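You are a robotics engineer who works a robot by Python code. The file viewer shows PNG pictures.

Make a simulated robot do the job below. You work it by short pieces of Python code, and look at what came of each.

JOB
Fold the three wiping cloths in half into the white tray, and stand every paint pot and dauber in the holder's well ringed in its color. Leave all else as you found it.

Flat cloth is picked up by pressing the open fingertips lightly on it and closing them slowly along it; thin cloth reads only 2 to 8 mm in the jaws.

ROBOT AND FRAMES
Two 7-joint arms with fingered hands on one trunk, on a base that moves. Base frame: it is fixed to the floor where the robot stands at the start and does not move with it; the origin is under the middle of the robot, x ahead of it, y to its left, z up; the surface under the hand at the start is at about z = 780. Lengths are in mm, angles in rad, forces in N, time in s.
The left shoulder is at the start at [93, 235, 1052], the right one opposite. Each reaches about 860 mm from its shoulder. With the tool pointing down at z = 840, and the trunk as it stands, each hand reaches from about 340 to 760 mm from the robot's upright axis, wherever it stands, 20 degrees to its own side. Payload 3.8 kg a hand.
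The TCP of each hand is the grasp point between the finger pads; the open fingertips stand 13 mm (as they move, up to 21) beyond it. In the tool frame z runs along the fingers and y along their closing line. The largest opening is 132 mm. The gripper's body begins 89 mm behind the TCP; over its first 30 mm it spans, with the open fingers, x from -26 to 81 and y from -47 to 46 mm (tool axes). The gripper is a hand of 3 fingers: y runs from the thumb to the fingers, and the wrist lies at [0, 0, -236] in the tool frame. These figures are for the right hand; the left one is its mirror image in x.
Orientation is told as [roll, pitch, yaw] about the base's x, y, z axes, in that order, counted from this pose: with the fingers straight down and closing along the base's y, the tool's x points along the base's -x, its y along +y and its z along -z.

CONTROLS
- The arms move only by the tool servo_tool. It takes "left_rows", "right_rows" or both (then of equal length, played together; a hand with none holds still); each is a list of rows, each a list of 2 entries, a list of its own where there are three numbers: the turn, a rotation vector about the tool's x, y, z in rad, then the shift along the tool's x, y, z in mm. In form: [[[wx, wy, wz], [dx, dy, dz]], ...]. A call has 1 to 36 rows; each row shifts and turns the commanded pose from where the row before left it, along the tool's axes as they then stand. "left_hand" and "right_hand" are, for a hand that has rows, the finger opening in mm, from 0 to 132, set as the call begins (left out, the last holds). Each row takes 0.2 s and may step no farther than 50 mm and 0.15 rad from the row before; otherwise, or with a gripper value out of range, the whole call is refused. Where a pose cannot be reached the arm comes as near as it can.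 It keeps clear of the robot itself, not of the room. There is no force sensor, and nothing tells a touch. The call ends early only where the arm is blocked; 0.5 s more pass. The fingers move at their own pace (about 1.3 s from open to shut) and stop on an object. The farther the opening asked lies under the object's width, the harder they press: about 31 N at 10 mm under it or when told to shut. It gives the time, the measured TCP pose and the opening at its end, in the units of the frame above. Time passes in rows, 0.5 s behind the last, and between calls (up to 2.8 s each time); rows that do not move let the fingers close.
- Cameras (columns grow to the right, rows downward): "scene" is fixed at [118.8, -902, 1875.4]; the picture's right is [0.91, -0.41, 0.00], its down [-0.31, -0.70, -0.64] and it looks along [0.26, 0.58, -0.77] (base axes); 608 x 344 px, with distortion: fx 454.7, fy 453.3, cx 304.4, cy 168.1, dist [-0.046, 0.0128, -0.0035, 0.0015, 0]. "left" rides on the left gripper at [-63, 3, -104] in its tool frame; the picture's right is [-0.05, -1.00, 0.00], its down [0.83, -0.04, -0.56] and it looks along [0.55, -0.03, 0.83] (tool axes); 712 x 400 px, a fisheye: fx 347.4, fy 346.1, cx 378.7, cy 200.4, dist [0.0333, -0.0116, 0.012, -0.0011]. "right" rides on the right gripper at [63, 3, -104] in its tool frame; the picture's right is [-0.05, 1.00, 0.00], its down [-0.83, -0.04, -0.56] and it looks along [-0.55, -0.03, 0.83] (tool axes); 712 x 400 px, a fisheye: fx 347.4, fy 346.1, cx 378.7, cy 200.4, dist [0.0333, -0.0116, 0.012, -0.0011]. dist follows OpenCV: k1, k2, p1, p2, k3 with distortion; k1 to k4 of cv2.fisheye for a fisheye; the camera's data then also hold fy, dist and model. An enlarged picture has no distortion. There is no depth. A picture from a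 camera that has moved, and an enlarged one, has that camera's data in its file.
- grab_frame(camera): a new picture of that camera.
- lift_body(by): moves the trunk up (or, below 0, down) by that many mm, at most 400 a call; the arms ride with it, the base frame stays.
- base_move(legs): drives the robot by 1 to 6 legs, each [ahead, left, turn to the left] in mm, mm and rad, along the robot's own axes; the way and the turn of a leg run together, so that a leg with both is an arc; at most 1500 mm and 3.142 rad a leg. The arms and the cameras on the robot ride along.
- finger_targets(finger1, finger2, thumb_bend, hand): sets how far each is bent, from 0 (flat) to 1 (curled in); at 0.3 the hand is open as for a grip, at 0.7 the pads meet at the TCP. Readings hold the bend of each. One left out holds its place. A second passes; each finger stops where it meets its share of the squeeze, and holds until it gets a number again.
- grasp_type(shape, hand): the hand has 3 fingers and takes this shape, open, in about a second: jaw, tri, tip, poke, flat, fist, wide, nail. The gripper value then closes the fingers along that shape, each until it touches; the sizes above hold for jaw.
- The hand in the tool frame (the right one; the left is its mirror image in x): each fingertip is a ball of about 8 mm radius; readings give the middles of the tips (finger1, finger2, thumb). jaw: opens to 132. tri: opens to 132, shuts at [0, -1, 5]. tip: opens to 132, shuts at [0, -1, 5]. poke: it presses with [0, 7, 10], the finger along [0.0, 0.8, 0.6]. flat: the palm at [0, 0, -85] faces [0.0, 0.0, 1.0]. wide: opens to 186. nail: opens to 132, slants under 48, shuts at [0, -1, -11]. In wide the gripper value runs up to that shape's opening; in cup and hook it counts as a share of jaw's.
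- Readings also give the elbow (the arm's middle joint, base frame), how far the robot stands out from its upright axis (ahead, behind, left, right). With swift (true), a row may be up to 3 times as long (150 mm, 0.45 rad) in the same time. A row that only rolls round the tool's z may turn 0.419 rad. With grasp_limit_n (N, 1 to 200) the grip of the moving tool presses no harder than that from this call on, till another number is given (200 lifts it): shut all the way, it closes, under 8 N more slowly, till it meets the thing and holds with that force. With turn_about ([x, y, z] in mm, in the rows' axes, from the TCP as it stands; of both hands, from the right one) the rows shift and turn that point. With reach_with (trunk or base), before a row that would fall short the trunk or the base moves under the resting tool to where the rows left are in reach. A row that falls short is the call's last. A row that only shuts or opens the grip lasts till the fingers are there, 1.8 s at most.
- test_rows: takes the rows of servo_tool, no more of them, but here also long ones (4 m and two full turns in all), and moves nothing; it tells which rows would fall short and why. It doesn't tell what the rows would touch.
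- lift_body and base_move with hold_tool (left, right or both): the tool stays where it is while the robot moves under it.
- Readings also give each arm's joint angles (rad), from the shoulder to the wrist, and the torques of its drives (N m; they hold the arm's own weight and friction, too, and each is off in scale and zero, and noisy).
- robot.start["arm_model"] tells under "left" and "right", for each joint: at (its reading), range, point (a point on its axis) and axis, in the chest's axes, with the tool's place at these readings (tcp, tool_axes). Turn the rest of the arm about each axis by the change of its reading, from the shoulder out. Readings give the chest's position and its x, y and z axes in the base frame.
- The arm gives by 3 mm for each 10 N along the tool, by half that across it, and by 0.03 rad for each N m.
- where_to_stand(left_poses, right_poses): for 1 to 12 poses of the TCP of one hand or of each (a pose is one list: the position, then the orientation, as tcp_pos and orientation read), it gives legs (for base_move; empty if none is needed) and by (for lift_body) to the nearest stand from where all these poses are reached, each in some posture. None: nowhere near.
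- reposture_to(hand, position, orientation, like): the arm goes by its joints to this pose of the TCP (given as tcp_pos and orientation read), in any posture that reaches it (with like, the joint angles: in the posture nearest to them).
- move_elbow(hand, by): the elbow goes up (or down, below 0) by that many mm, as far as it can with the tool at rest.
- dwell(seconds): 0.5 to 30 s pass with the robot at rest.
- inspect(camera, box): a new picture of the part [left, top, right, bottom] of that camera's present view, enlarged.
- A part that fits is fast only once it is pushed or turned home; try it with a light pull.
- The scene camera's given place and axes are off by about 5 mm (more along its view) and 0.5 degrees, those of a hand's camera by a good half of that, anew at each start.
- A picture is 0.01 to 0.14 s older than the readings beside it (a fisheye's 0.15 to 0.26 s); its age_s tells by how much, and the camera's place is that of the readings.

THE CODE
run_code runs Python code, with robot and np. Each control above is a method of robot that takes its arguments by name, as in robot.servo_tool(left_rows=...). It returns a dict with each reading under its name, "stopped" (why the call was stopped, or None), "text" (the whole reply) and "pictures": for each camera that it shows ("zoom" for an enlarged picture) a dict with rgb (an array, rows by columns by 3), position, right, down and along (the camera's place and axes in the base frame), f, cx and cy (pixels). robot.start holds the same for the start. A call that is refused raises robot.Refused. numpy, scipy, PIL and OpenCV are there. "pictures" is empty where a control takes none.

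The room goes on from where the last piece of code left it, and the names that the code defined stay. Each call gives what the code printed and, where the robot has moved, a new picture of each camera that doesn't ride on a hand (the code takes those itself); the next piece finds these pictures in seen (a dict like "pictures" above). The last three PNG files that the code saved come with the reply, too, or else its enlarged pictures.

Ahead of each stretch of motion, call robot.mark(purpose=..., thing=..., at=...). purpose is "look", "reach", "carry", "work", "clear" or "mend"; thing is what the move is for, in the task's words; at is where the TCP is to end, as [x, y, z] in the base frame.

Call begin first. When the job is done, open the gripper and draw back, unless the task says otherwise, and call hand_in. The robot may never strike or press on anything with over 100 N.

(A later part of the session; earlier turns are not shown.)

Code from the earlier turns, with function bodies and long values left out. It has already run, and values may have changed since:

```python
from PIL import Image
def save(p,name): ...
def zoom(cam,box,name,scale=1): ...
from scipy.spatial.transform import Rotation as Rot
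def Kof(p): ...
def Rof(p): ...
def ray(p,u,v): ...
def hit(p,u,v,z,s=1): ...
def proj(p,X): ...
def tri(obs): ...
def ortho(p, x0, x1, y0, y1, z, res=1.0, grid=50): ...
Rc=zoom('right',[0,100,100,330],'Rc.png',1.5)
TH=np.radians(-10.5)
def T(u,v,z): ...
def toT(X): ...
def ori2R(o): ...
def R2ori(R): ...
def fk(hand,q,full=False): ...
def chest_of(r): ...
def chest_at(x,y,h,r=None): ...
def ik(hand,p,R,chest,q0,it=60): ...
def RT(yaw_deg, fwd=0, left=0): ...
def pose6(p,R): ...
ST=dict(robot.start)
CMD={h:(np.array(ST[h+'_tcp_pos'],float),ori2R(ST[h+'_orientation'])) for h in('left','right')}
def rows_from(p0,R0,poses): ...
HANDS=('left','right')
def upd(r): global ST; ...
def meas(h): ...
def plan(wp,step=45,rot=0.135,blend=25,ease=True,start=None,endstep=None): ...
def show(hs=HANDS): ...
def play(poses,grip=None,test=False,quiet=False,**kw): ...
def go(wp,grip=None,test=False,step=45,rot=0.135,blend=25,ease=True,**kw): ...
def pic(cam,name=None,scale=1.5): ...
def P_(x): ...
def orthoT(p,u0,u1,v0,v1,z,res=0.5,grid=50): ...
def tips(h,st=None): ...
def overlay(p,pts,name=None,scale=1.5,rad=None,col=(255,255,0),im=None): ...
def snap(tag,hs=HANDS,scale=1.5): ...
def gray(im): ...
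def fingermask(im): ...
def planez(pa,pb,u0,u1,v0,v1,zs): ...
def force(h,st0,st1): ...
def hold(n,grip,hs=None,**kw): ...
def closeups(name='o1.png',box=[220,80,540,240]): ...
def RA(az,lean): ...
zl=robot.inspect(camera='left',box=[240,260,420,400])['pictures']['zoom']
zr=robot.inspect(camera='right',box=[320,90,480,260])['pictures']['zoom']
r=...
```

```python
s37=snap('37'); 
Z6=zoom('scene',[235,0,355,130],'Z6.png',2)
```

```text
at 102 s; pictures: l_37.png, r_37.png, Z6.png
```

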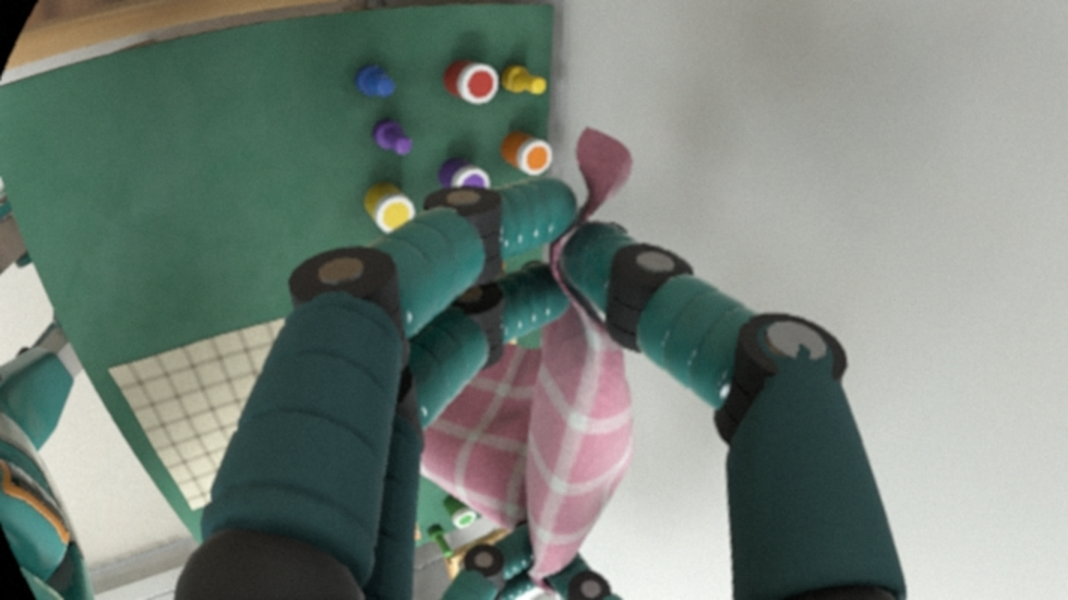

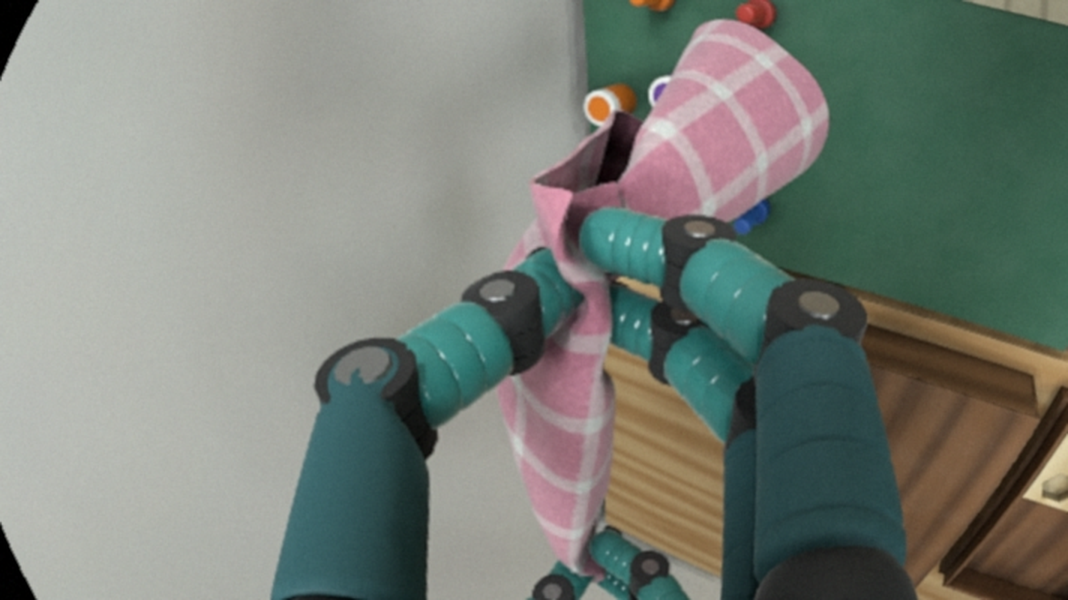

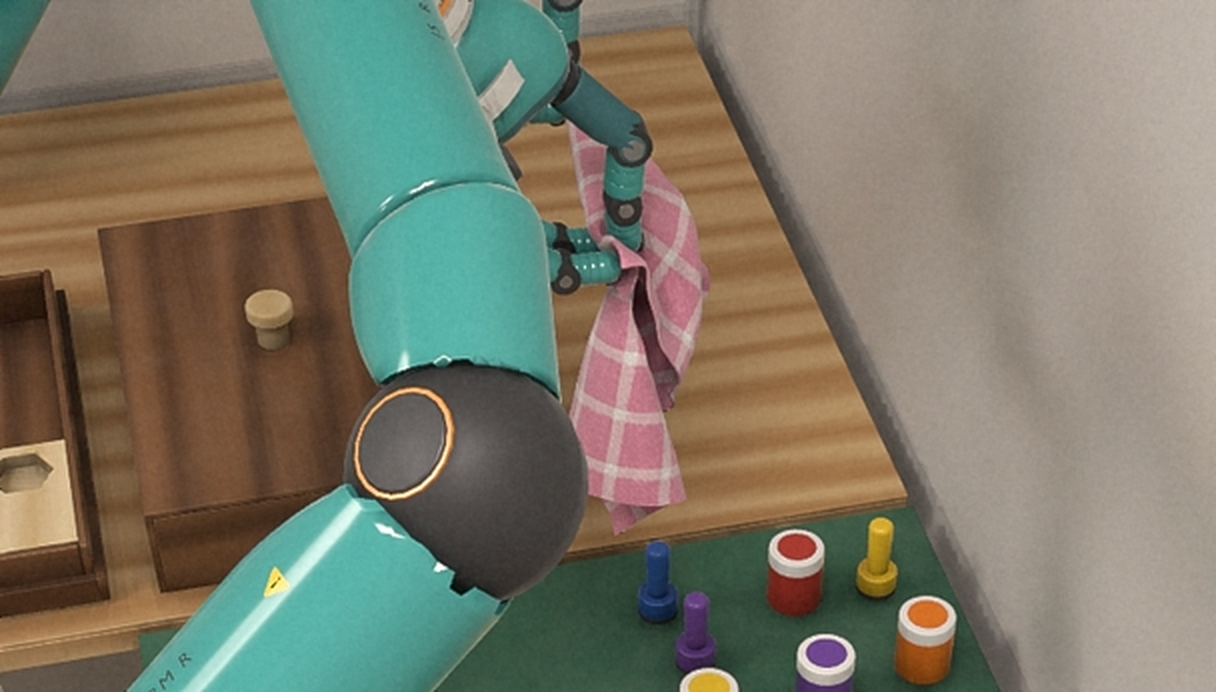

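```python
r=robot.dwell(seconds=0.5); upd(r); print(ST['right_fingertips'],ST['right_bend'],ST['right_gripper_width'])
r=robot.finger_targets(finger1=0.78,finger2=0.58,hand='right'); upd(r); print(ST['right_fingertips'],ST['right_bend'],ST['right_gripper_width'])
```

```text
[[12.4, 12.2, 3.2], [-12.3, 10.9, 5.4], [0.2, -3.3, 3.0]] [0.69, 0.68, 0.7] 3.5
[[12.0, 11.2, 2.3], [-12.2, 21.8, 4.5], [-0.2, -2.5, 3.5]] [0.69, 0.62, 0.7] 2.6
at 104 s; pictures: scene
```

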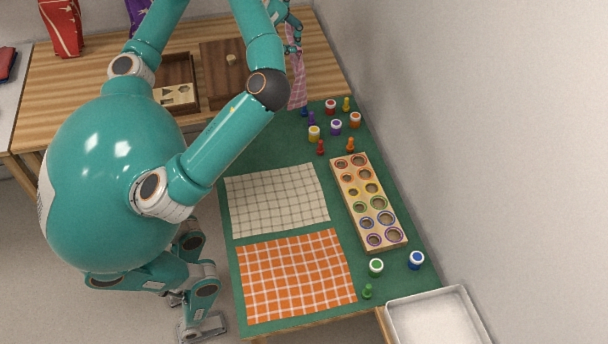

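```python
s38=snap('38'); 
Z6=zoom('scene',[235,0,355,130],'Z6.png',2)
```

```text
at 107 s; pictures: l_38.png, r_38.png, Z6.png
```

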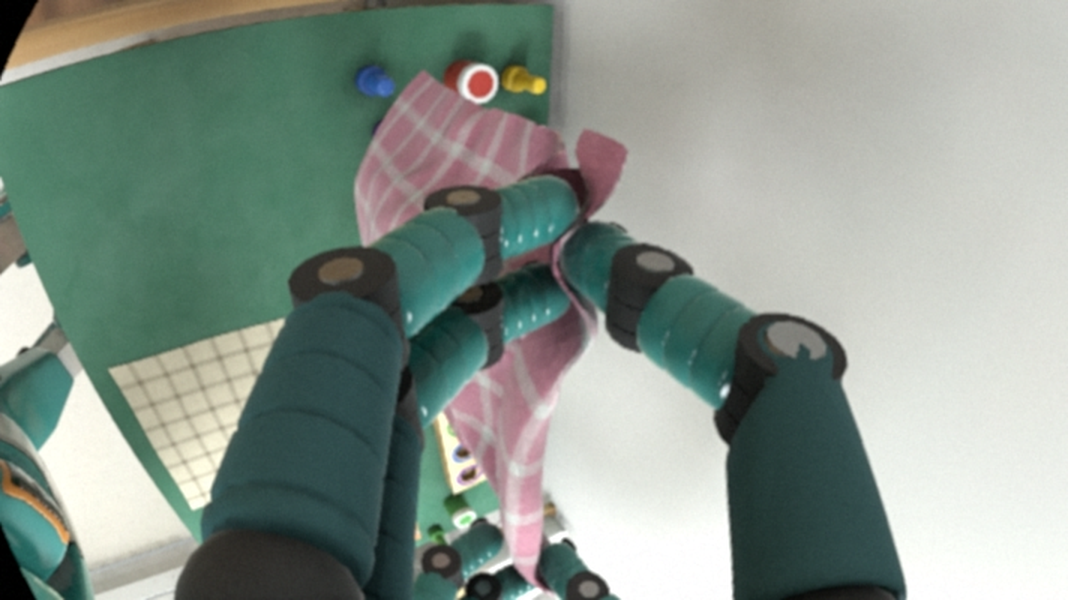

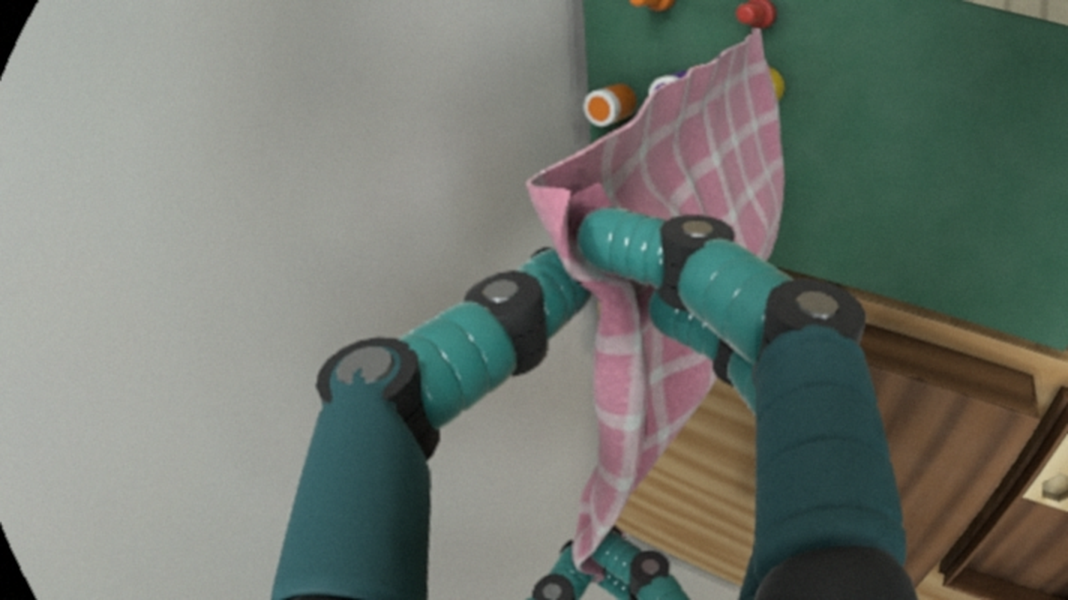

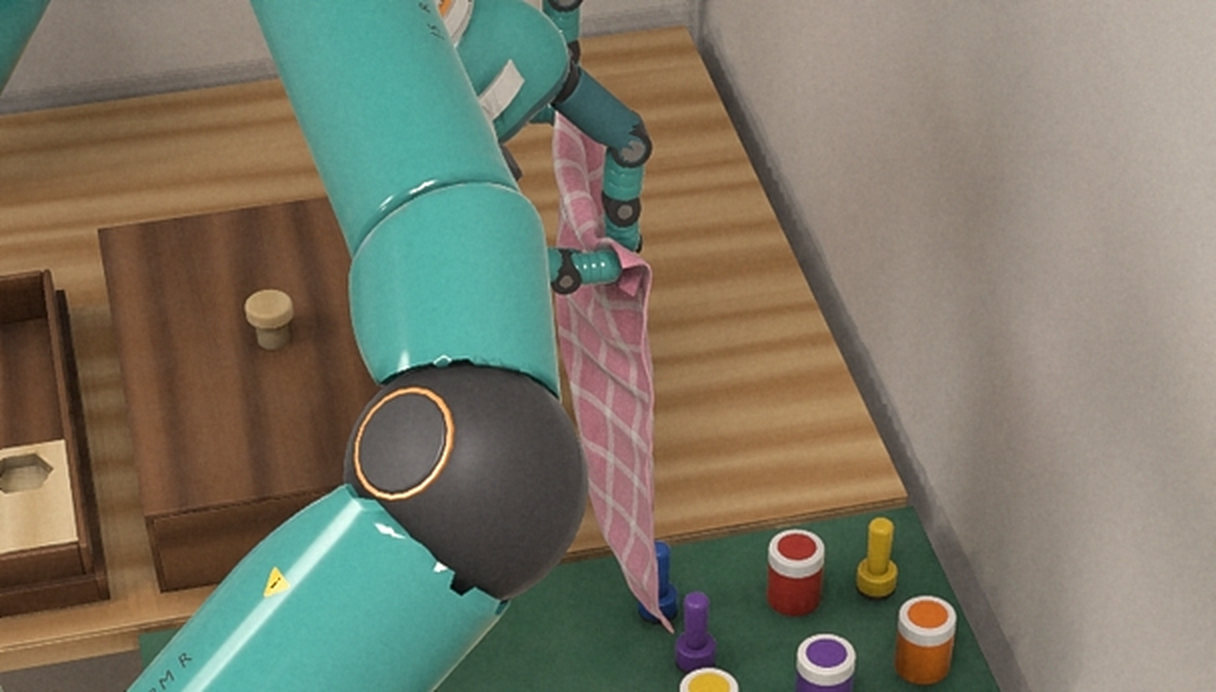

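```python
r=robot.finger_targets(finger2=0.75,hand='right'); upd(r); print(ST['right_fingertips'],ST['right_bend'],ST['right_gripper_width'])
l38,r38=s38['left'],s38['right']
print('right bottom',P_(tri([(r38,757,30,1.5),(Z6,674,632,2)])))
print('left bottom',[toT(hit(l38,423,70,z,1.5)) for z in (900,915,930)])
print(toT(tips('left')),toT(tips('right')))
```

```text
[[12.0, 11.2, 2.3], [-12.0, 16.2, 4.1], [-0.2, -2.5, 3.5]] [0.69, 0.66, 0.7] 2.6
right bottom (array([525.3,  92.5, 921.8]), [5.0, 5.0])
left bottom [array([565.5, 281.2, 900. ]), array([559.9, 283.6, 915. ]), array([554.4, 286. , 930. ])]
[[ 497.9  285.9 1161.2]
 [ 498.   261.7 1161.6]
 [ 507.9  273.8 1170.3]] [[ 491.7  121.7 1157.4]
 [ 488.7  145.7 1153. ]
 [ 503.6  133.9 1164.3]]
at 109 s; pictures: scene
```

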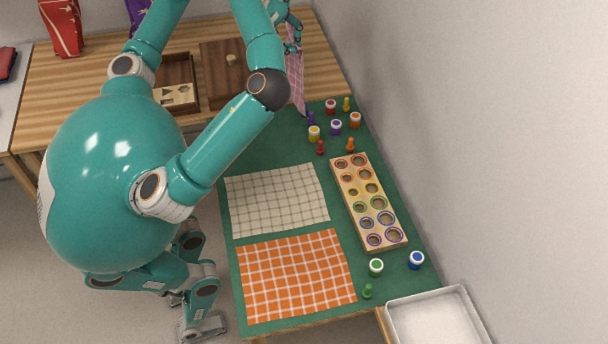

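```python
def leg_to(u,v,hd):
    x,y,h=ST['robot x, y, heading']; tg=T(u,v,0); dth=hd-h
    D=Rot.from_euler('z',-(h+dth/2)).apply([tg[0]-x,tg[1]-y,0])/np.sinc(dth/2/np.pi)
    return [float(D[0]),float(D[1]),float(dth)]
def base_go(legs):
    b0=ST['robot x, y, heading']
    r=robot.base_move(legs=legs); upd(r); b1=ST['robot x, y, heading']
    Rz=Rot.from_euler('z',b1[2]-b0[2]).as_matrix()
    for h in HANDS:
        p,R=CMD[h]; CMD[h]=(Rz@(p-np.array([b0[0],b0[1],0]))+np.array([b1[0],b1[1],0]),Rz@R)
    show(); print('base uv',toT([b1[0],b1[1],0]),np.degrees(b1[2]))
    return r
robot.mark(purpose='carry',thing='pink wiping cloth',at=T(600,-715,1060).tolist())
r=go({'left':[(T(500,279,1170),RT(90,35))],'right':[(T(500,129,1168),RT(90,35))]},step=10,ease=False)
lg=leg_to(3,-540,TH); print(lg)
r=base_go([lg])
```

```text
left uvz [ 500.1  277.7 1170.7] err [ 0.1 -1.3  0.7] rot err [-0.003, -0.005, 0.001] w 0.0 q [2.34, 1.28, -0.91, 1.78, -1.54, 1.78, 0.88] elb [ 227.9  481.7 1190.9]
right uvz [ 499.4  129.4 1168.7] err [-0.6  0.4  0.7] rot err [0.001, -0.005, -0.004] w 2.6 q [2.7, 0.63, -1.25, 1.44, 1.56, -1.87, -1.61] elb [ 379.5 -154.4 1267. ]
clock 109.5 chest [46.3, -0.1, 1049.7] base [3.5, 1.0, -0.001] stopped None
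[-49.616251751222805, -540.0973093065435, -0.1822595714594046]
left uvz [ 532.3   -3.6 1170.5] err [2.  1.3 0.5] rot err [-0.003, -0.003, 0.005] w 0.0 q [2.34, 1.28, -0.91, 1.78, -1.54, 1.78, 0.88] elb [ 279.2  221.6 1192. ]
right uvz [ 520.1 -150.8 1168.3] err [2.5 3.5 0.3] rot err [-0.001, -0.005, -0.002] w 2.6 q [2.7, 0.63, -1.25, 1.44, 1.56, -1.87, -1.61] elb [ 377.7 -423.5 1267. ]
clock 116.6 chest [14.0, -241.2, 1049.8] base [-31.9, -237.8, -0.085] stopped stopped in leg 1: the robot was blocked (the scanner: something stands in the base's way); the commanded pose is now the measured one
base uv [  12.  -239.6    0. ] -4.870141258611998
at 117 s; pictures: scene
```

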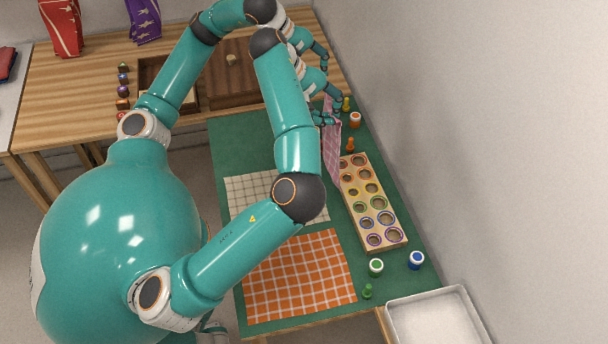

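```python
s39=snap('39'); 
Z6=zoom('scene',[300,130,608,344],'Z6.png',2)
```

```text
at 117 s; pictures: l_39.png, r_39.png, Z6.png
```

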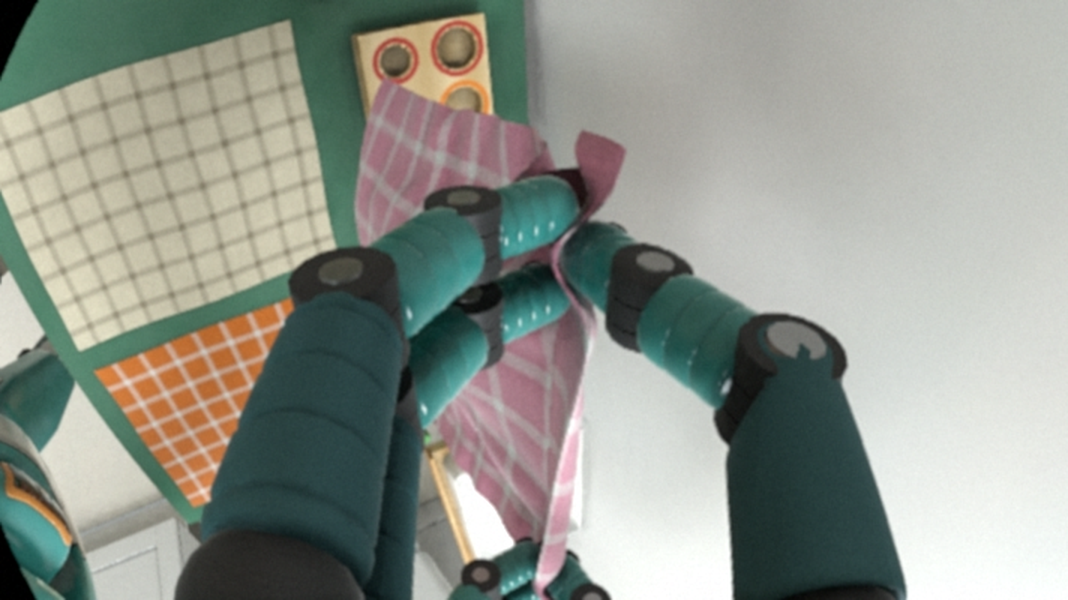

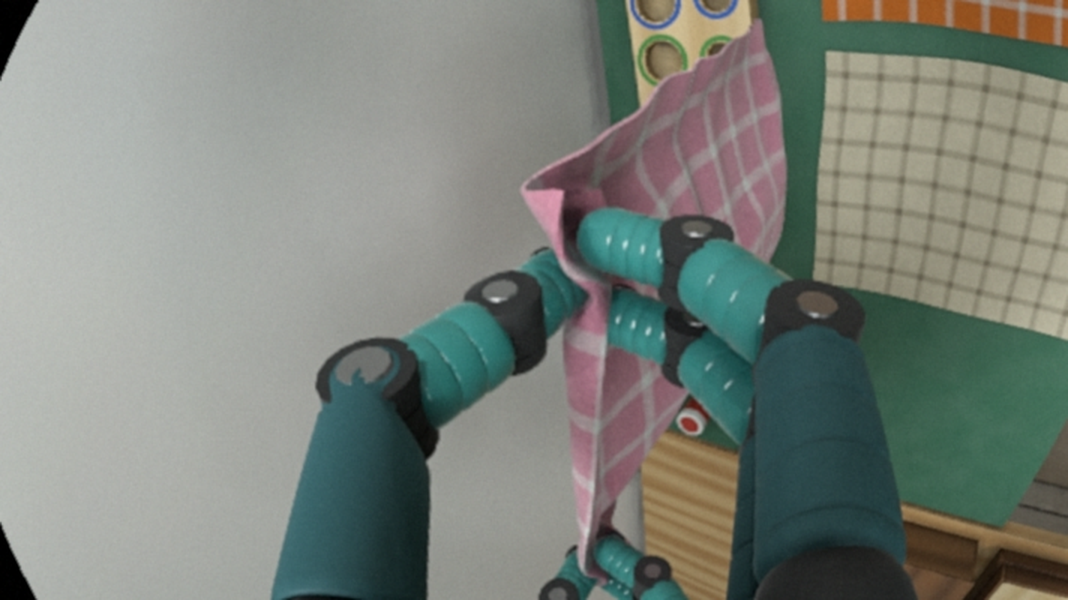

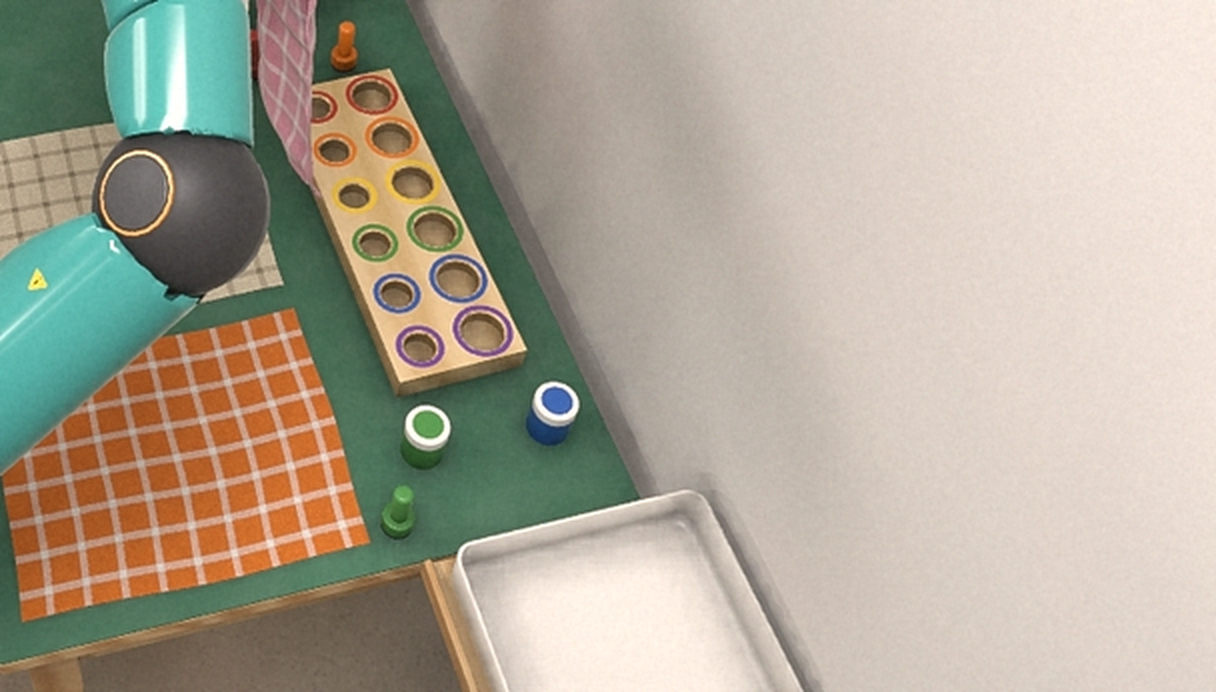

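```python
def legs_via(pts):
    x,y,h=ST['robot x, y, heading']; L=[]
    for (u,v,hd) in pts:
        tg=T(u,v,0); dth=hd-h
        D=Rot.from_euler('z',-(h+dth/2)).apply([tg[0]-x,tg[1]-y,0])/np.sinc(dth/2/np.pi)
        L.append([float(D[0]),float(D[1]),float(dth)]); x,y,h=tg[0],tg[1],hd
    return L
def resync():
    for h in HANDS: CMD[h]=meas(h)
resync()
L=legs_via([(-64,-335,TH),(-64,-535,TH),(-4,-655,TH)]); print(L)
r=base_go(L); print(r['text'][:200])
```

```text
[[-80.59408522379215, -91.55954693871712, -0.0982595714594046], [-1.2808364826461183e-14, -199.99999999999994, 0.0], [60.000000000000014, -120.0, 0.0]]
left uvz [ 540.3 -465.9 1170.6] err [-0.  -5.1  0.1] rot err [0.0, 0.0, -0.003] w 0.0 q [2.34, 1.28, -0.91, 1.78, -1.54, 1.78, 0.88] elb [ 308.8 -217.5 1192.1]
right uvz [ 514.  -611.5 1168.1] err [-0.6 -5.  -0.2] rot err [0.002, -0.001, -0.004] w 2.6 q [2.7, 0.63, -1.25, 1.44, 1.56, -1.87, -1.61] elb [ 345.8 -868.4 1267.1]
clock 121.7 chest [-73.6, -648.5, 1049.9] base [-117.6, -637.4, -0.177] stopped None
base uv [   0.5 -648.2    0. ] -10.14135297381557
clock: 121.7
left_tcp_pos: [446.3, -556.6, 1170.6]
left_orientation: [-0.614, 0.002, 1.214]
left_gripper_width: 0.0
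left_shape: jaw
left_bend: [0.7, 0.7, 0.7]
left_fingertips: [[-12.2, 7.1, 6.2], [12.
at 122 s; pictures: scene
```

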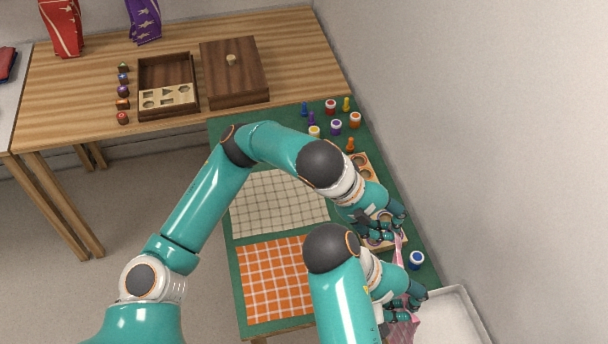

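```python
resync()
s40=snap('40')
Image.fromarray(np.hstack([orthoT(s40['left'],450,820,-880,-400,855,0.75),orthoT(s40['right'],450,820,-880,-400,855,0.75)])).save('o1.png')
```

```text
at 124 s; pictures: l_40.png, r_40.png, o1.png
```

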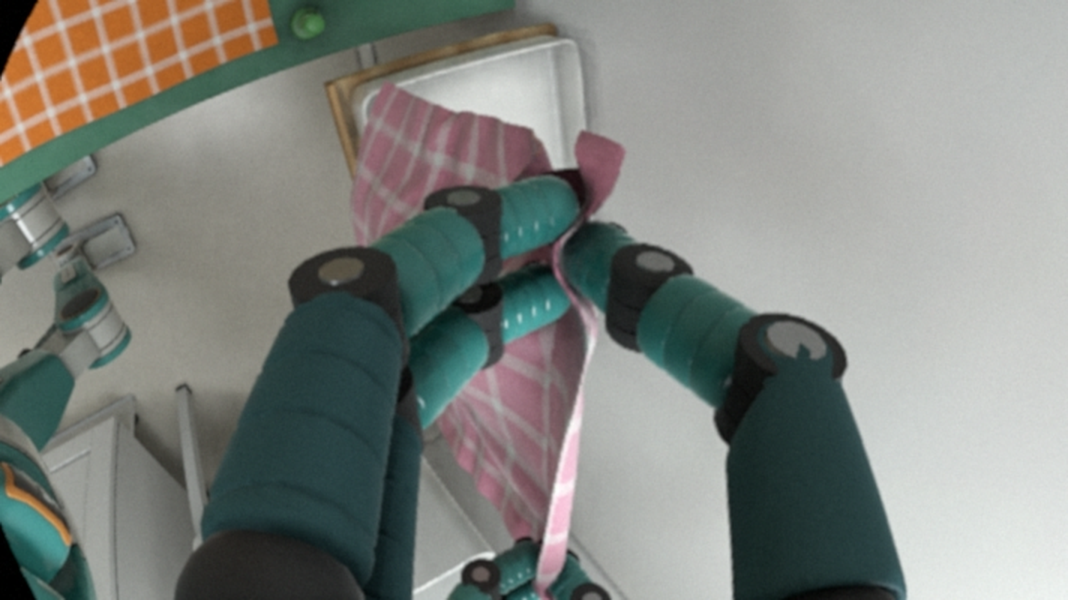

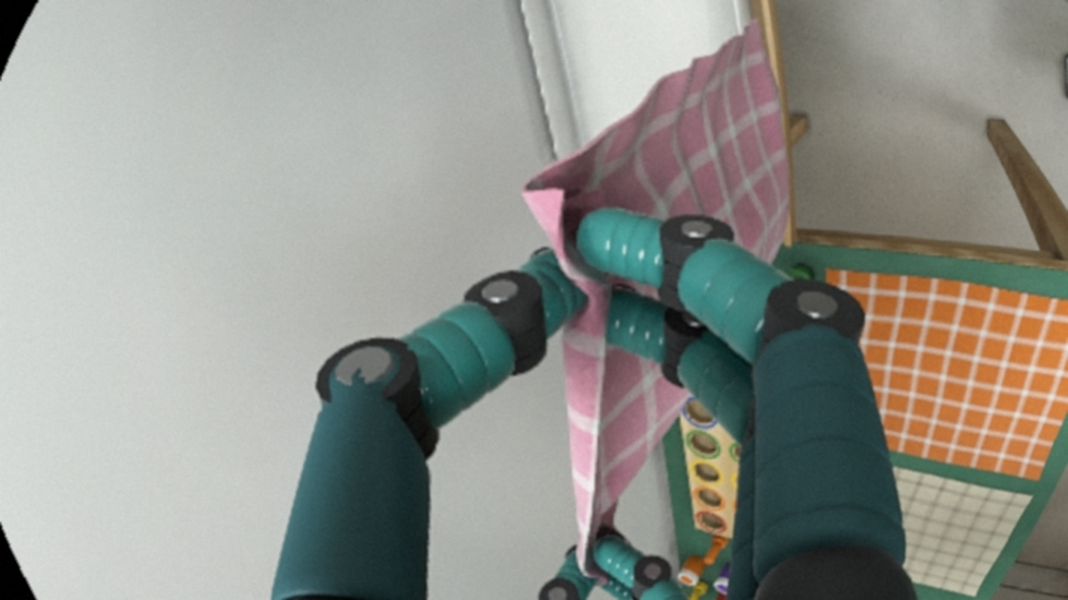

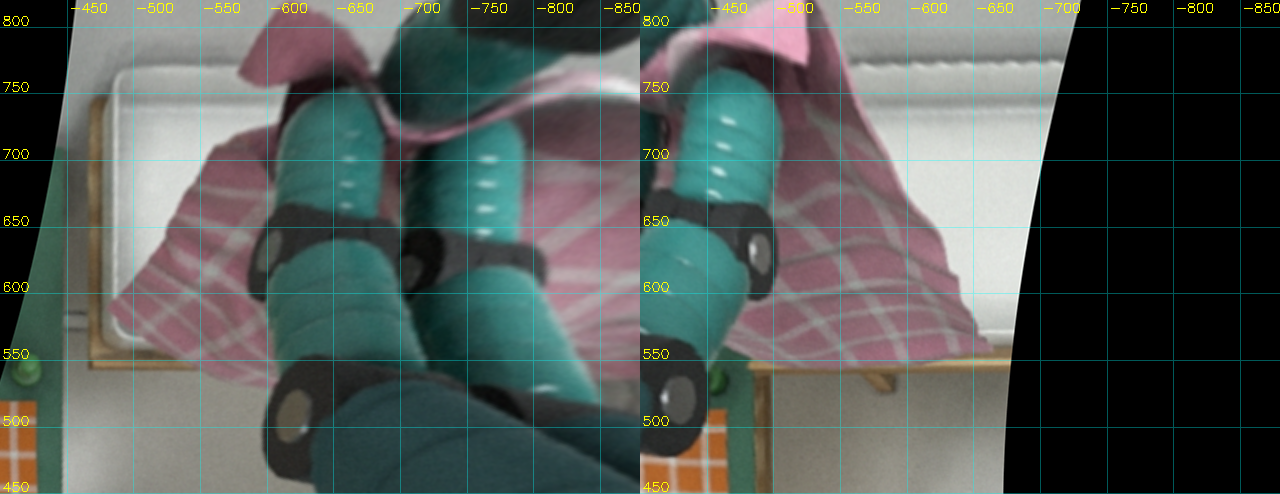

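```python
zl=robot.inspect(camera='left',box=[200,0,410,130])['pictures']['zoom']; zr=robot.inspect(camera='right',box=[300,0,560,40])['pictures']['zoom']
Image.fromarray(np.hstack([zl['rgb'],zr['rgb']])).save('o1.png')
Z6=zoom('scene',[370,260,500,344],'Z6.png',2)
```

```text
at 124 s; pictures: o1.png, Z6.png
```

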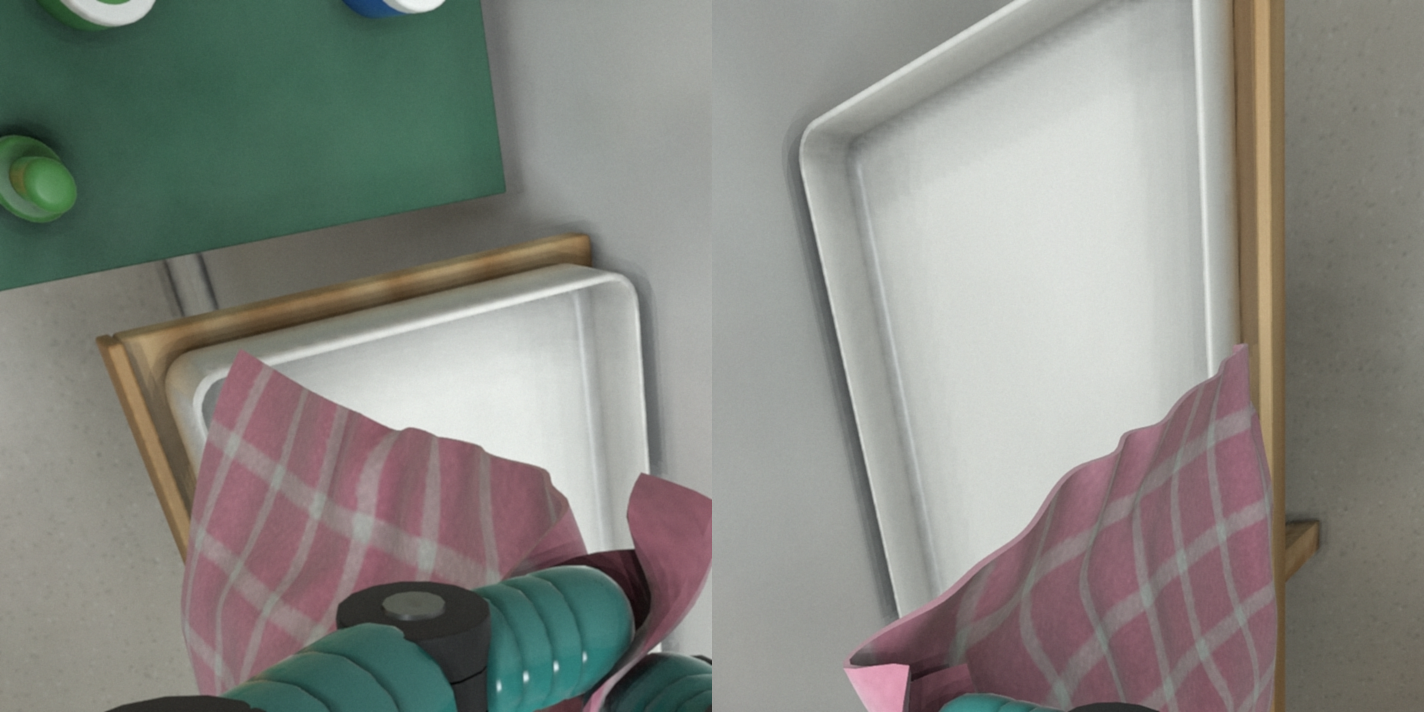

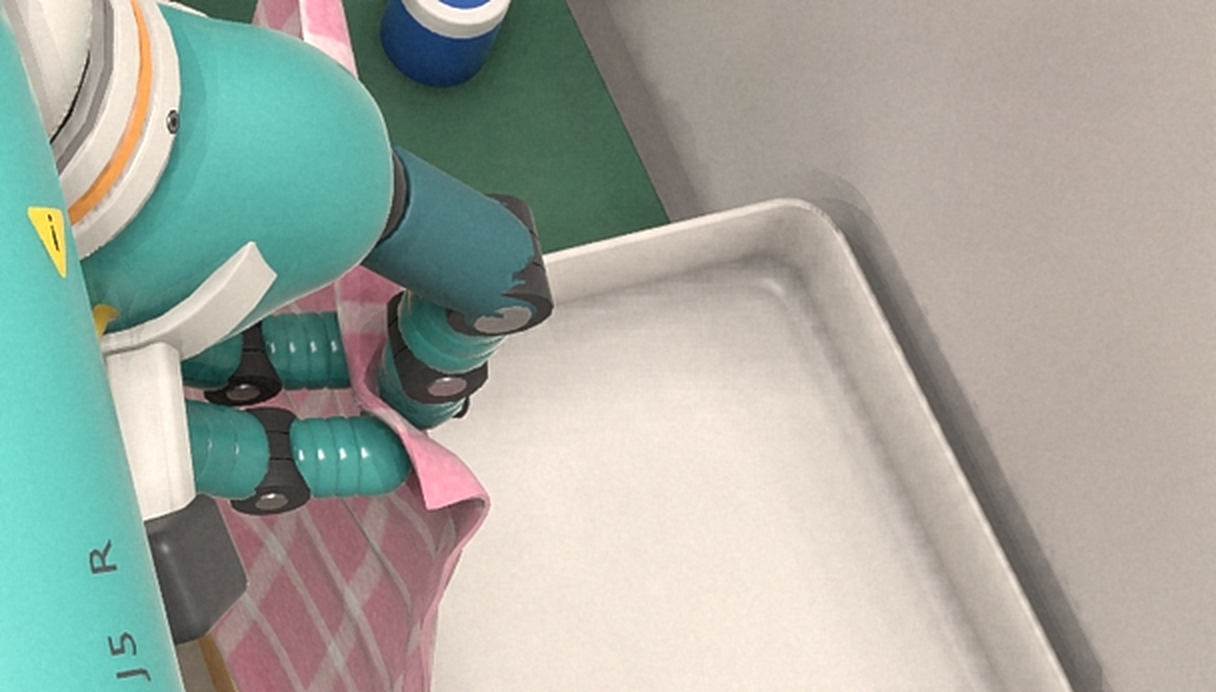

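```python
print('shelf NL top',P_(tri([(zl,122,338),(Rc,808,514,1.5)])),'FL top',P_(tri([(zl,589,249),(Rc,1040,905,1.5)])))
print('rim FL',P_(tri([(zl,630,280),(Z6,815,205,2)])),P_(tri([(zl,630,280),(Rc,930,997,1.5)])),'rim NL',P_(tri([(zl,202,385),(Rc,630,640,1.5)])))
print('rim',[toT(hit(zr,*uv,855)) for uv in [(90,160),(110,115),(300,0),(185,610),(485,10),(496,360)]])
print('rim l',[toT(hit(zl,*uv,855)) for uv in [(636,300),(648,470),(610,274),(300,352),(198,410)]])
for z in (800,806): print(z,'floor',[toT(hit(zr,*uv,z)) for uv in [(138,170),(215,560),(160,130),(350,10)]],[toT(hit(zl,*uv,z)) for uv in [(590,330),(608,520),(575,265)]])
print('bottom corners',[toT(hit(zl,240,350,z)) for z in (915,925,935)],[toT(hit(zr,533,344,z)) for z in (915,925,935)],[toT(hit(zl,185,620,z)) for z in (925,)],toT(hit(zr,560,600,925)))
```

```text
shelf NL top (array([ 561.6, -474.2,  812.5]), [3.8, 3.8]) FL top (array([ 779. , -482. ,  810.9]), [3.3, 3.3])
rim FL (array([ 761.6, -489.8,  860.8]), [1.9, 1.9]) (array([ 771.1, -489.2,  854.1]), [3.1, 3.1]) rim NL (array([ 574.7, -487. ,  855.6]), [3.1, 3.1])
rim [array([ 771.8, -789. ,  855. ]), array([ 753.6, -801. ,  855. ]), array([ 646.1, -802.8,  855. ]), array([ 770.8, -559.9,  855. ]), array([ 572.5, -772.9,  855. ]), array([ 571.7, -660.2,  855. ])]
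rim l [array([ 770.5, -499.6,  855. ]), array([ 770.9, -578.7,  855. ]), array([ 757.3, -486.5,  855. ]), array([ 611.5, -486.3,  855. ]), array([ 567.9, -496.8,  855. ])]
800 floor [array([ 784.8, -792.4,  800. ]), array([ 781.4, -578.6,  800. ]), array([ 765.1, -803.8,  800. ]), array([ 650.5, -810.2,  800. ])] [array([ 779.5, -522.5,  800. ]), array([ 779.3, -625. ,  800. ]), array([ 774.4, -491.8,  800. ])]
806 floor [array([ 780.2, -790.6,  806. ]), array([ 776.9, -579.7,  806. ]), array([ 760.8, -801.9,  806. ]), array([ 647.7, -808.3,  806. ])] [array([ 775.6, -520.8,  806. ]), array([ 775.5, -621.9,  806. ]), array([ 770.6, -490.5,  806. ])]
bottom corners [array([ 574.2, -467.4,  915. ]), array([ 571.6, -465.1,  925. ]), array([ 569.1, -462.9,  935. ])] [array([ 538.9, -662.8,  915. ]), array([ 536. , -662.8,  925. ]), array([ 533.1, -662.7,  935. ])] [array([ 526.6, -540.4,  925. ])] [ 526.6 -574.6  925. ]
at 124 s; pictures: none, as the robot has not moved
```

```python
robot.mark(purpose='carry',thing='pink wiping cloth',at=T(600,-720,1078).tolist())
wp={'left':[(T(600,-570,1140),RT(90,35)),(T(600,-570,1092),RT(90,35))],'right':[(T(600,-719,1126),RT(90,35)),(T(600,-719,1078),RT(90,35))]}
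P=plan(wp,step=[16,14],rot=0.05,blend=20)
full={'left':[(T(600,-570,1092),RT(90,35)),(T(740,-570,925),RT(90,42)),(T(645,-570,835),RT(90,3))],'right':[(T(600,-719,1078),RT(90,35)),(T(740,-719,910),RT(90,42)),(T(655,-719,835),RT(90,3))]}
go(full,test=True)
if play(P,test=True): r=play(P)
```

```text
16 rows: every row is in reach
14 rows: every row is in reach
left uvz [ 599.6 -570.2 1092.2] err [-0.4 -0.2  0.2] rot err [-0.002, 0.002, -0.001] w 0.0 q [2.3, 0.94, -1.08, 1.66, -1.79, 1.73, 1.18] elb [ 373.3 -308.  1174.1]
right uvz [ 600.  -718.2 1078.2] err [0.  0.8 0.2] rot err [0.0, 0.002, 0.001] w 2.6 q [2.4, 0.97, -1.26, 1.69, 1.42, -1.61, -1.9] elb [ 367.9 -991.7 1196.9]
clock 127.1 chest [-73.8, -648.1, 1050.4] base [-117.6, -637.6, -0.177] stopped None
at 127 s; pictures: scene
```

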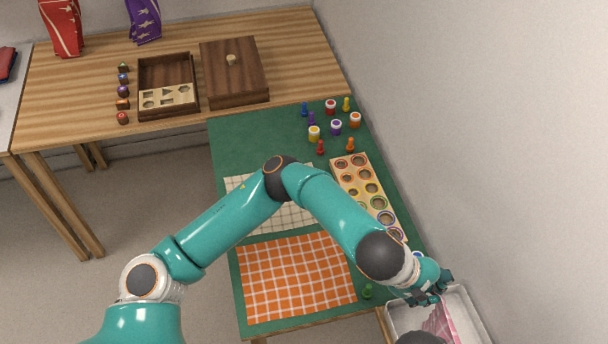

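```python
s41=snap('41'); Z6=zoom('scene',[370,260,520,344],'Z6.png',2)
```

```text
at 128 s; pictures: l_41.png, r_41.png, Z6.png
```

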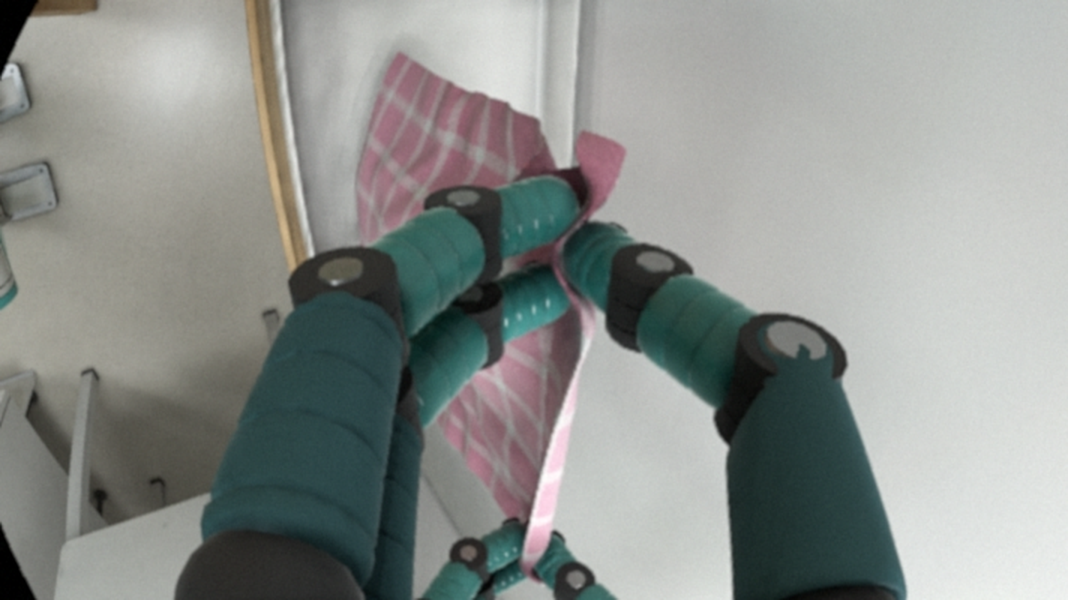

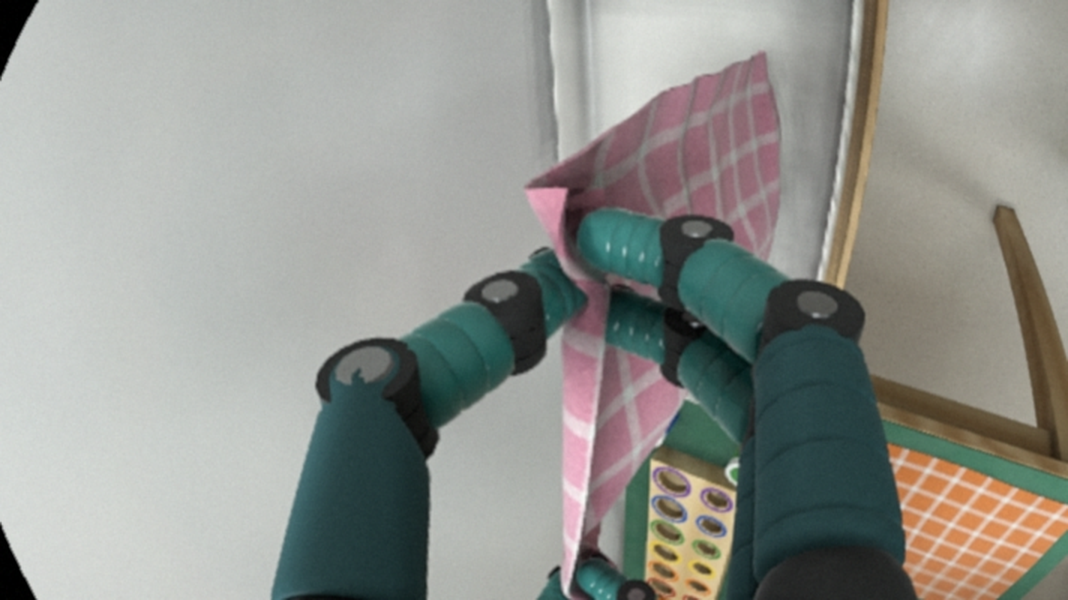

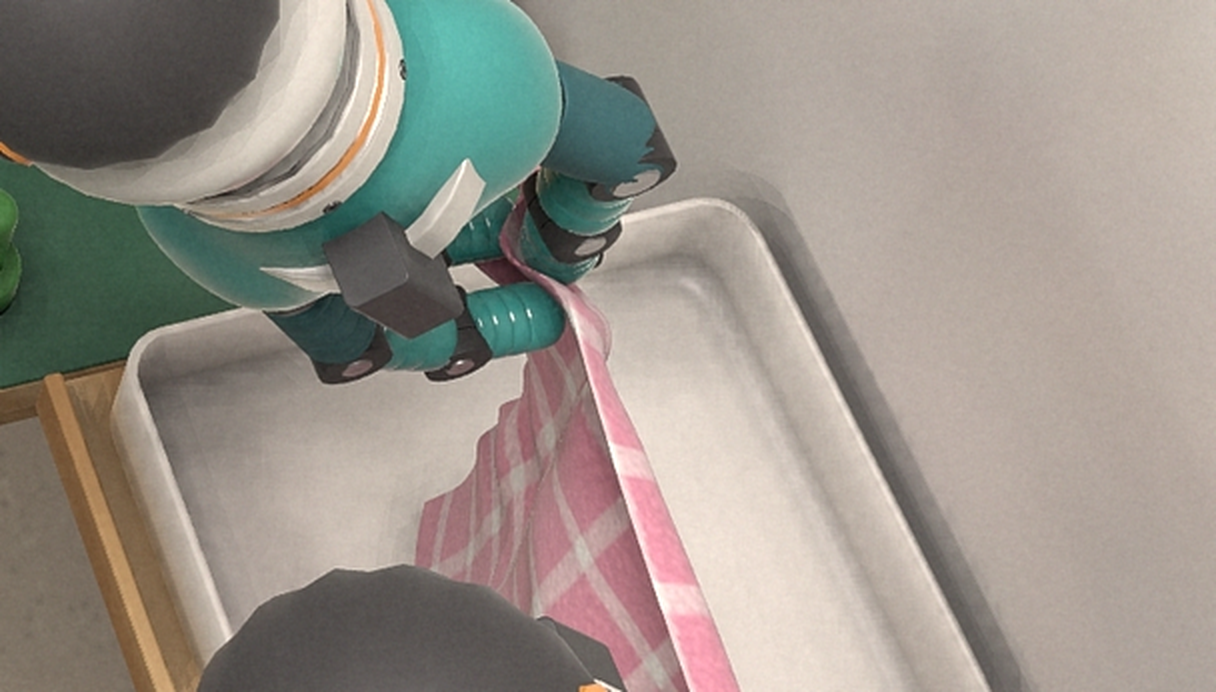

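```python
l41,r41=s41['left'],s41['right']
print('LB',P_(tri([(l41,399,51,1.5),(Z6,425,502,2)])))
for z in (825,835,845): print(z,[toT(hit(l41,*uv,z,1.5)) for uv in [(399,51),(375,110),(357,190),(360,240)]],[toT(hit(r41,*uv,z,1.5)) for uv in [(765,51),(780,130),(770,255)]])
print('rim',[toT(hit(l41,*uv,856,1.5)) for uv in [(277,10),(310,250),(577,20)]],[toT(hit(r41,*uv,856,1.5)) for uv in [(857,10),(822,275),(552,20)]])
```

```text
LB (array([ 641.8, -546.3,  836. ]), [0.2, 0.2])
825 [array([ 645.5, -547.6,  825. ]), array([ 626.2, -586. ,  825. ]), array([ 607.4, -640.9,  825. ]), array([ 604.2, -680. ,  825. ])] [array([ 626.2, -745.6,  825. ]), array([ 612.1, -695.4,  825. ]), array([ 607.5, -603.6,  825. ])]
835 [array([ 642.4, -546.4,  835. ]), array([ 623.6, -583.8,  835. ]), array([ 605.3, -637.1,  835. ]), array([ 602.3, -675. ,  835. ])] [array([ 623.6, -746.7,  835. ]), array([ 609.9, -698. ,  835. ]), array([ 605.4, -608.9,  835. ])]
845 [array([ 639.2, -545.3,  845. ]), array([ 621. , -581.5,  845. ]), array([ 603.3, -633.2,  845. ]), array([ 600.3, -670.1,  845. ])] [array([ 621. , -747.7,  845. ]), array([ 607.7, -700.5,  845. ]), array([ 603.4, -614.1,  845. ])]
rim [array([ 564.8, -510.8,  856. ]), array([ 563.6, -662.2,  856. ]), array([ 767.2, -528.4,  856. ])] [array([ 568. , -778.6,  856. ]), array([ 564.7, -616.1,  856. ]), array([ 767.3, -762. ,  856. ])]
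at 128 s; pictures: none, as the robot has not moved
```

```python
robot.mark(purpose='work',thing='pink wiping cloth',at=T(738,-719,918).tolist())
def pair(seq,vl=-570,vr=-719,dz=-13):
    return {'left':[(T(u,vl,z),RT(90,t)) for u,z,t in seq],'right':[(T(u,vr,z+dz),RT(90,t)) for u,z,t in seq]}
wp=pair([(589,1076,35),(630,1050,36),(738,943,42),(738,931,42)])
P=plan(wp,step=[9,14,20,8],rot=0.05,blend=8)
if play(P,test=True): r=play(P)
s42=snap('42'); Z6=zoom('scene',[370,260,520,344],'Z6.png',2)
```

```text
17 rows: every row is in reach
left uvz [ 737.6 -570.8  931. ] err [-0.4 -0.8  0. ] rot err [-0.001, 0.003, -0.002] w 0.0 q [2.04, 0.8, -1.25, 1.39, -2.15, 1.28, 1.1] elb [ 402.1 -331.1 1081.9]
right uvz [ 737.7 -718.3  918.5] err [-0.3  0.7  0.5] rot err [-0.004, 0.001, -0.001] w 2.6 q [2.12, 0.81, -1.42, 1.39, 1.05, -1.2, -1.95] elb [ 405.9 -961.  1101.9]
clock 131.4 chest [-73.8, -648.2, 1049.4] base [-117.6, -637.6, -0.177] stopped None
at 131 s; pictures: scene, l_42.png, r_42.png, Z6.png
```

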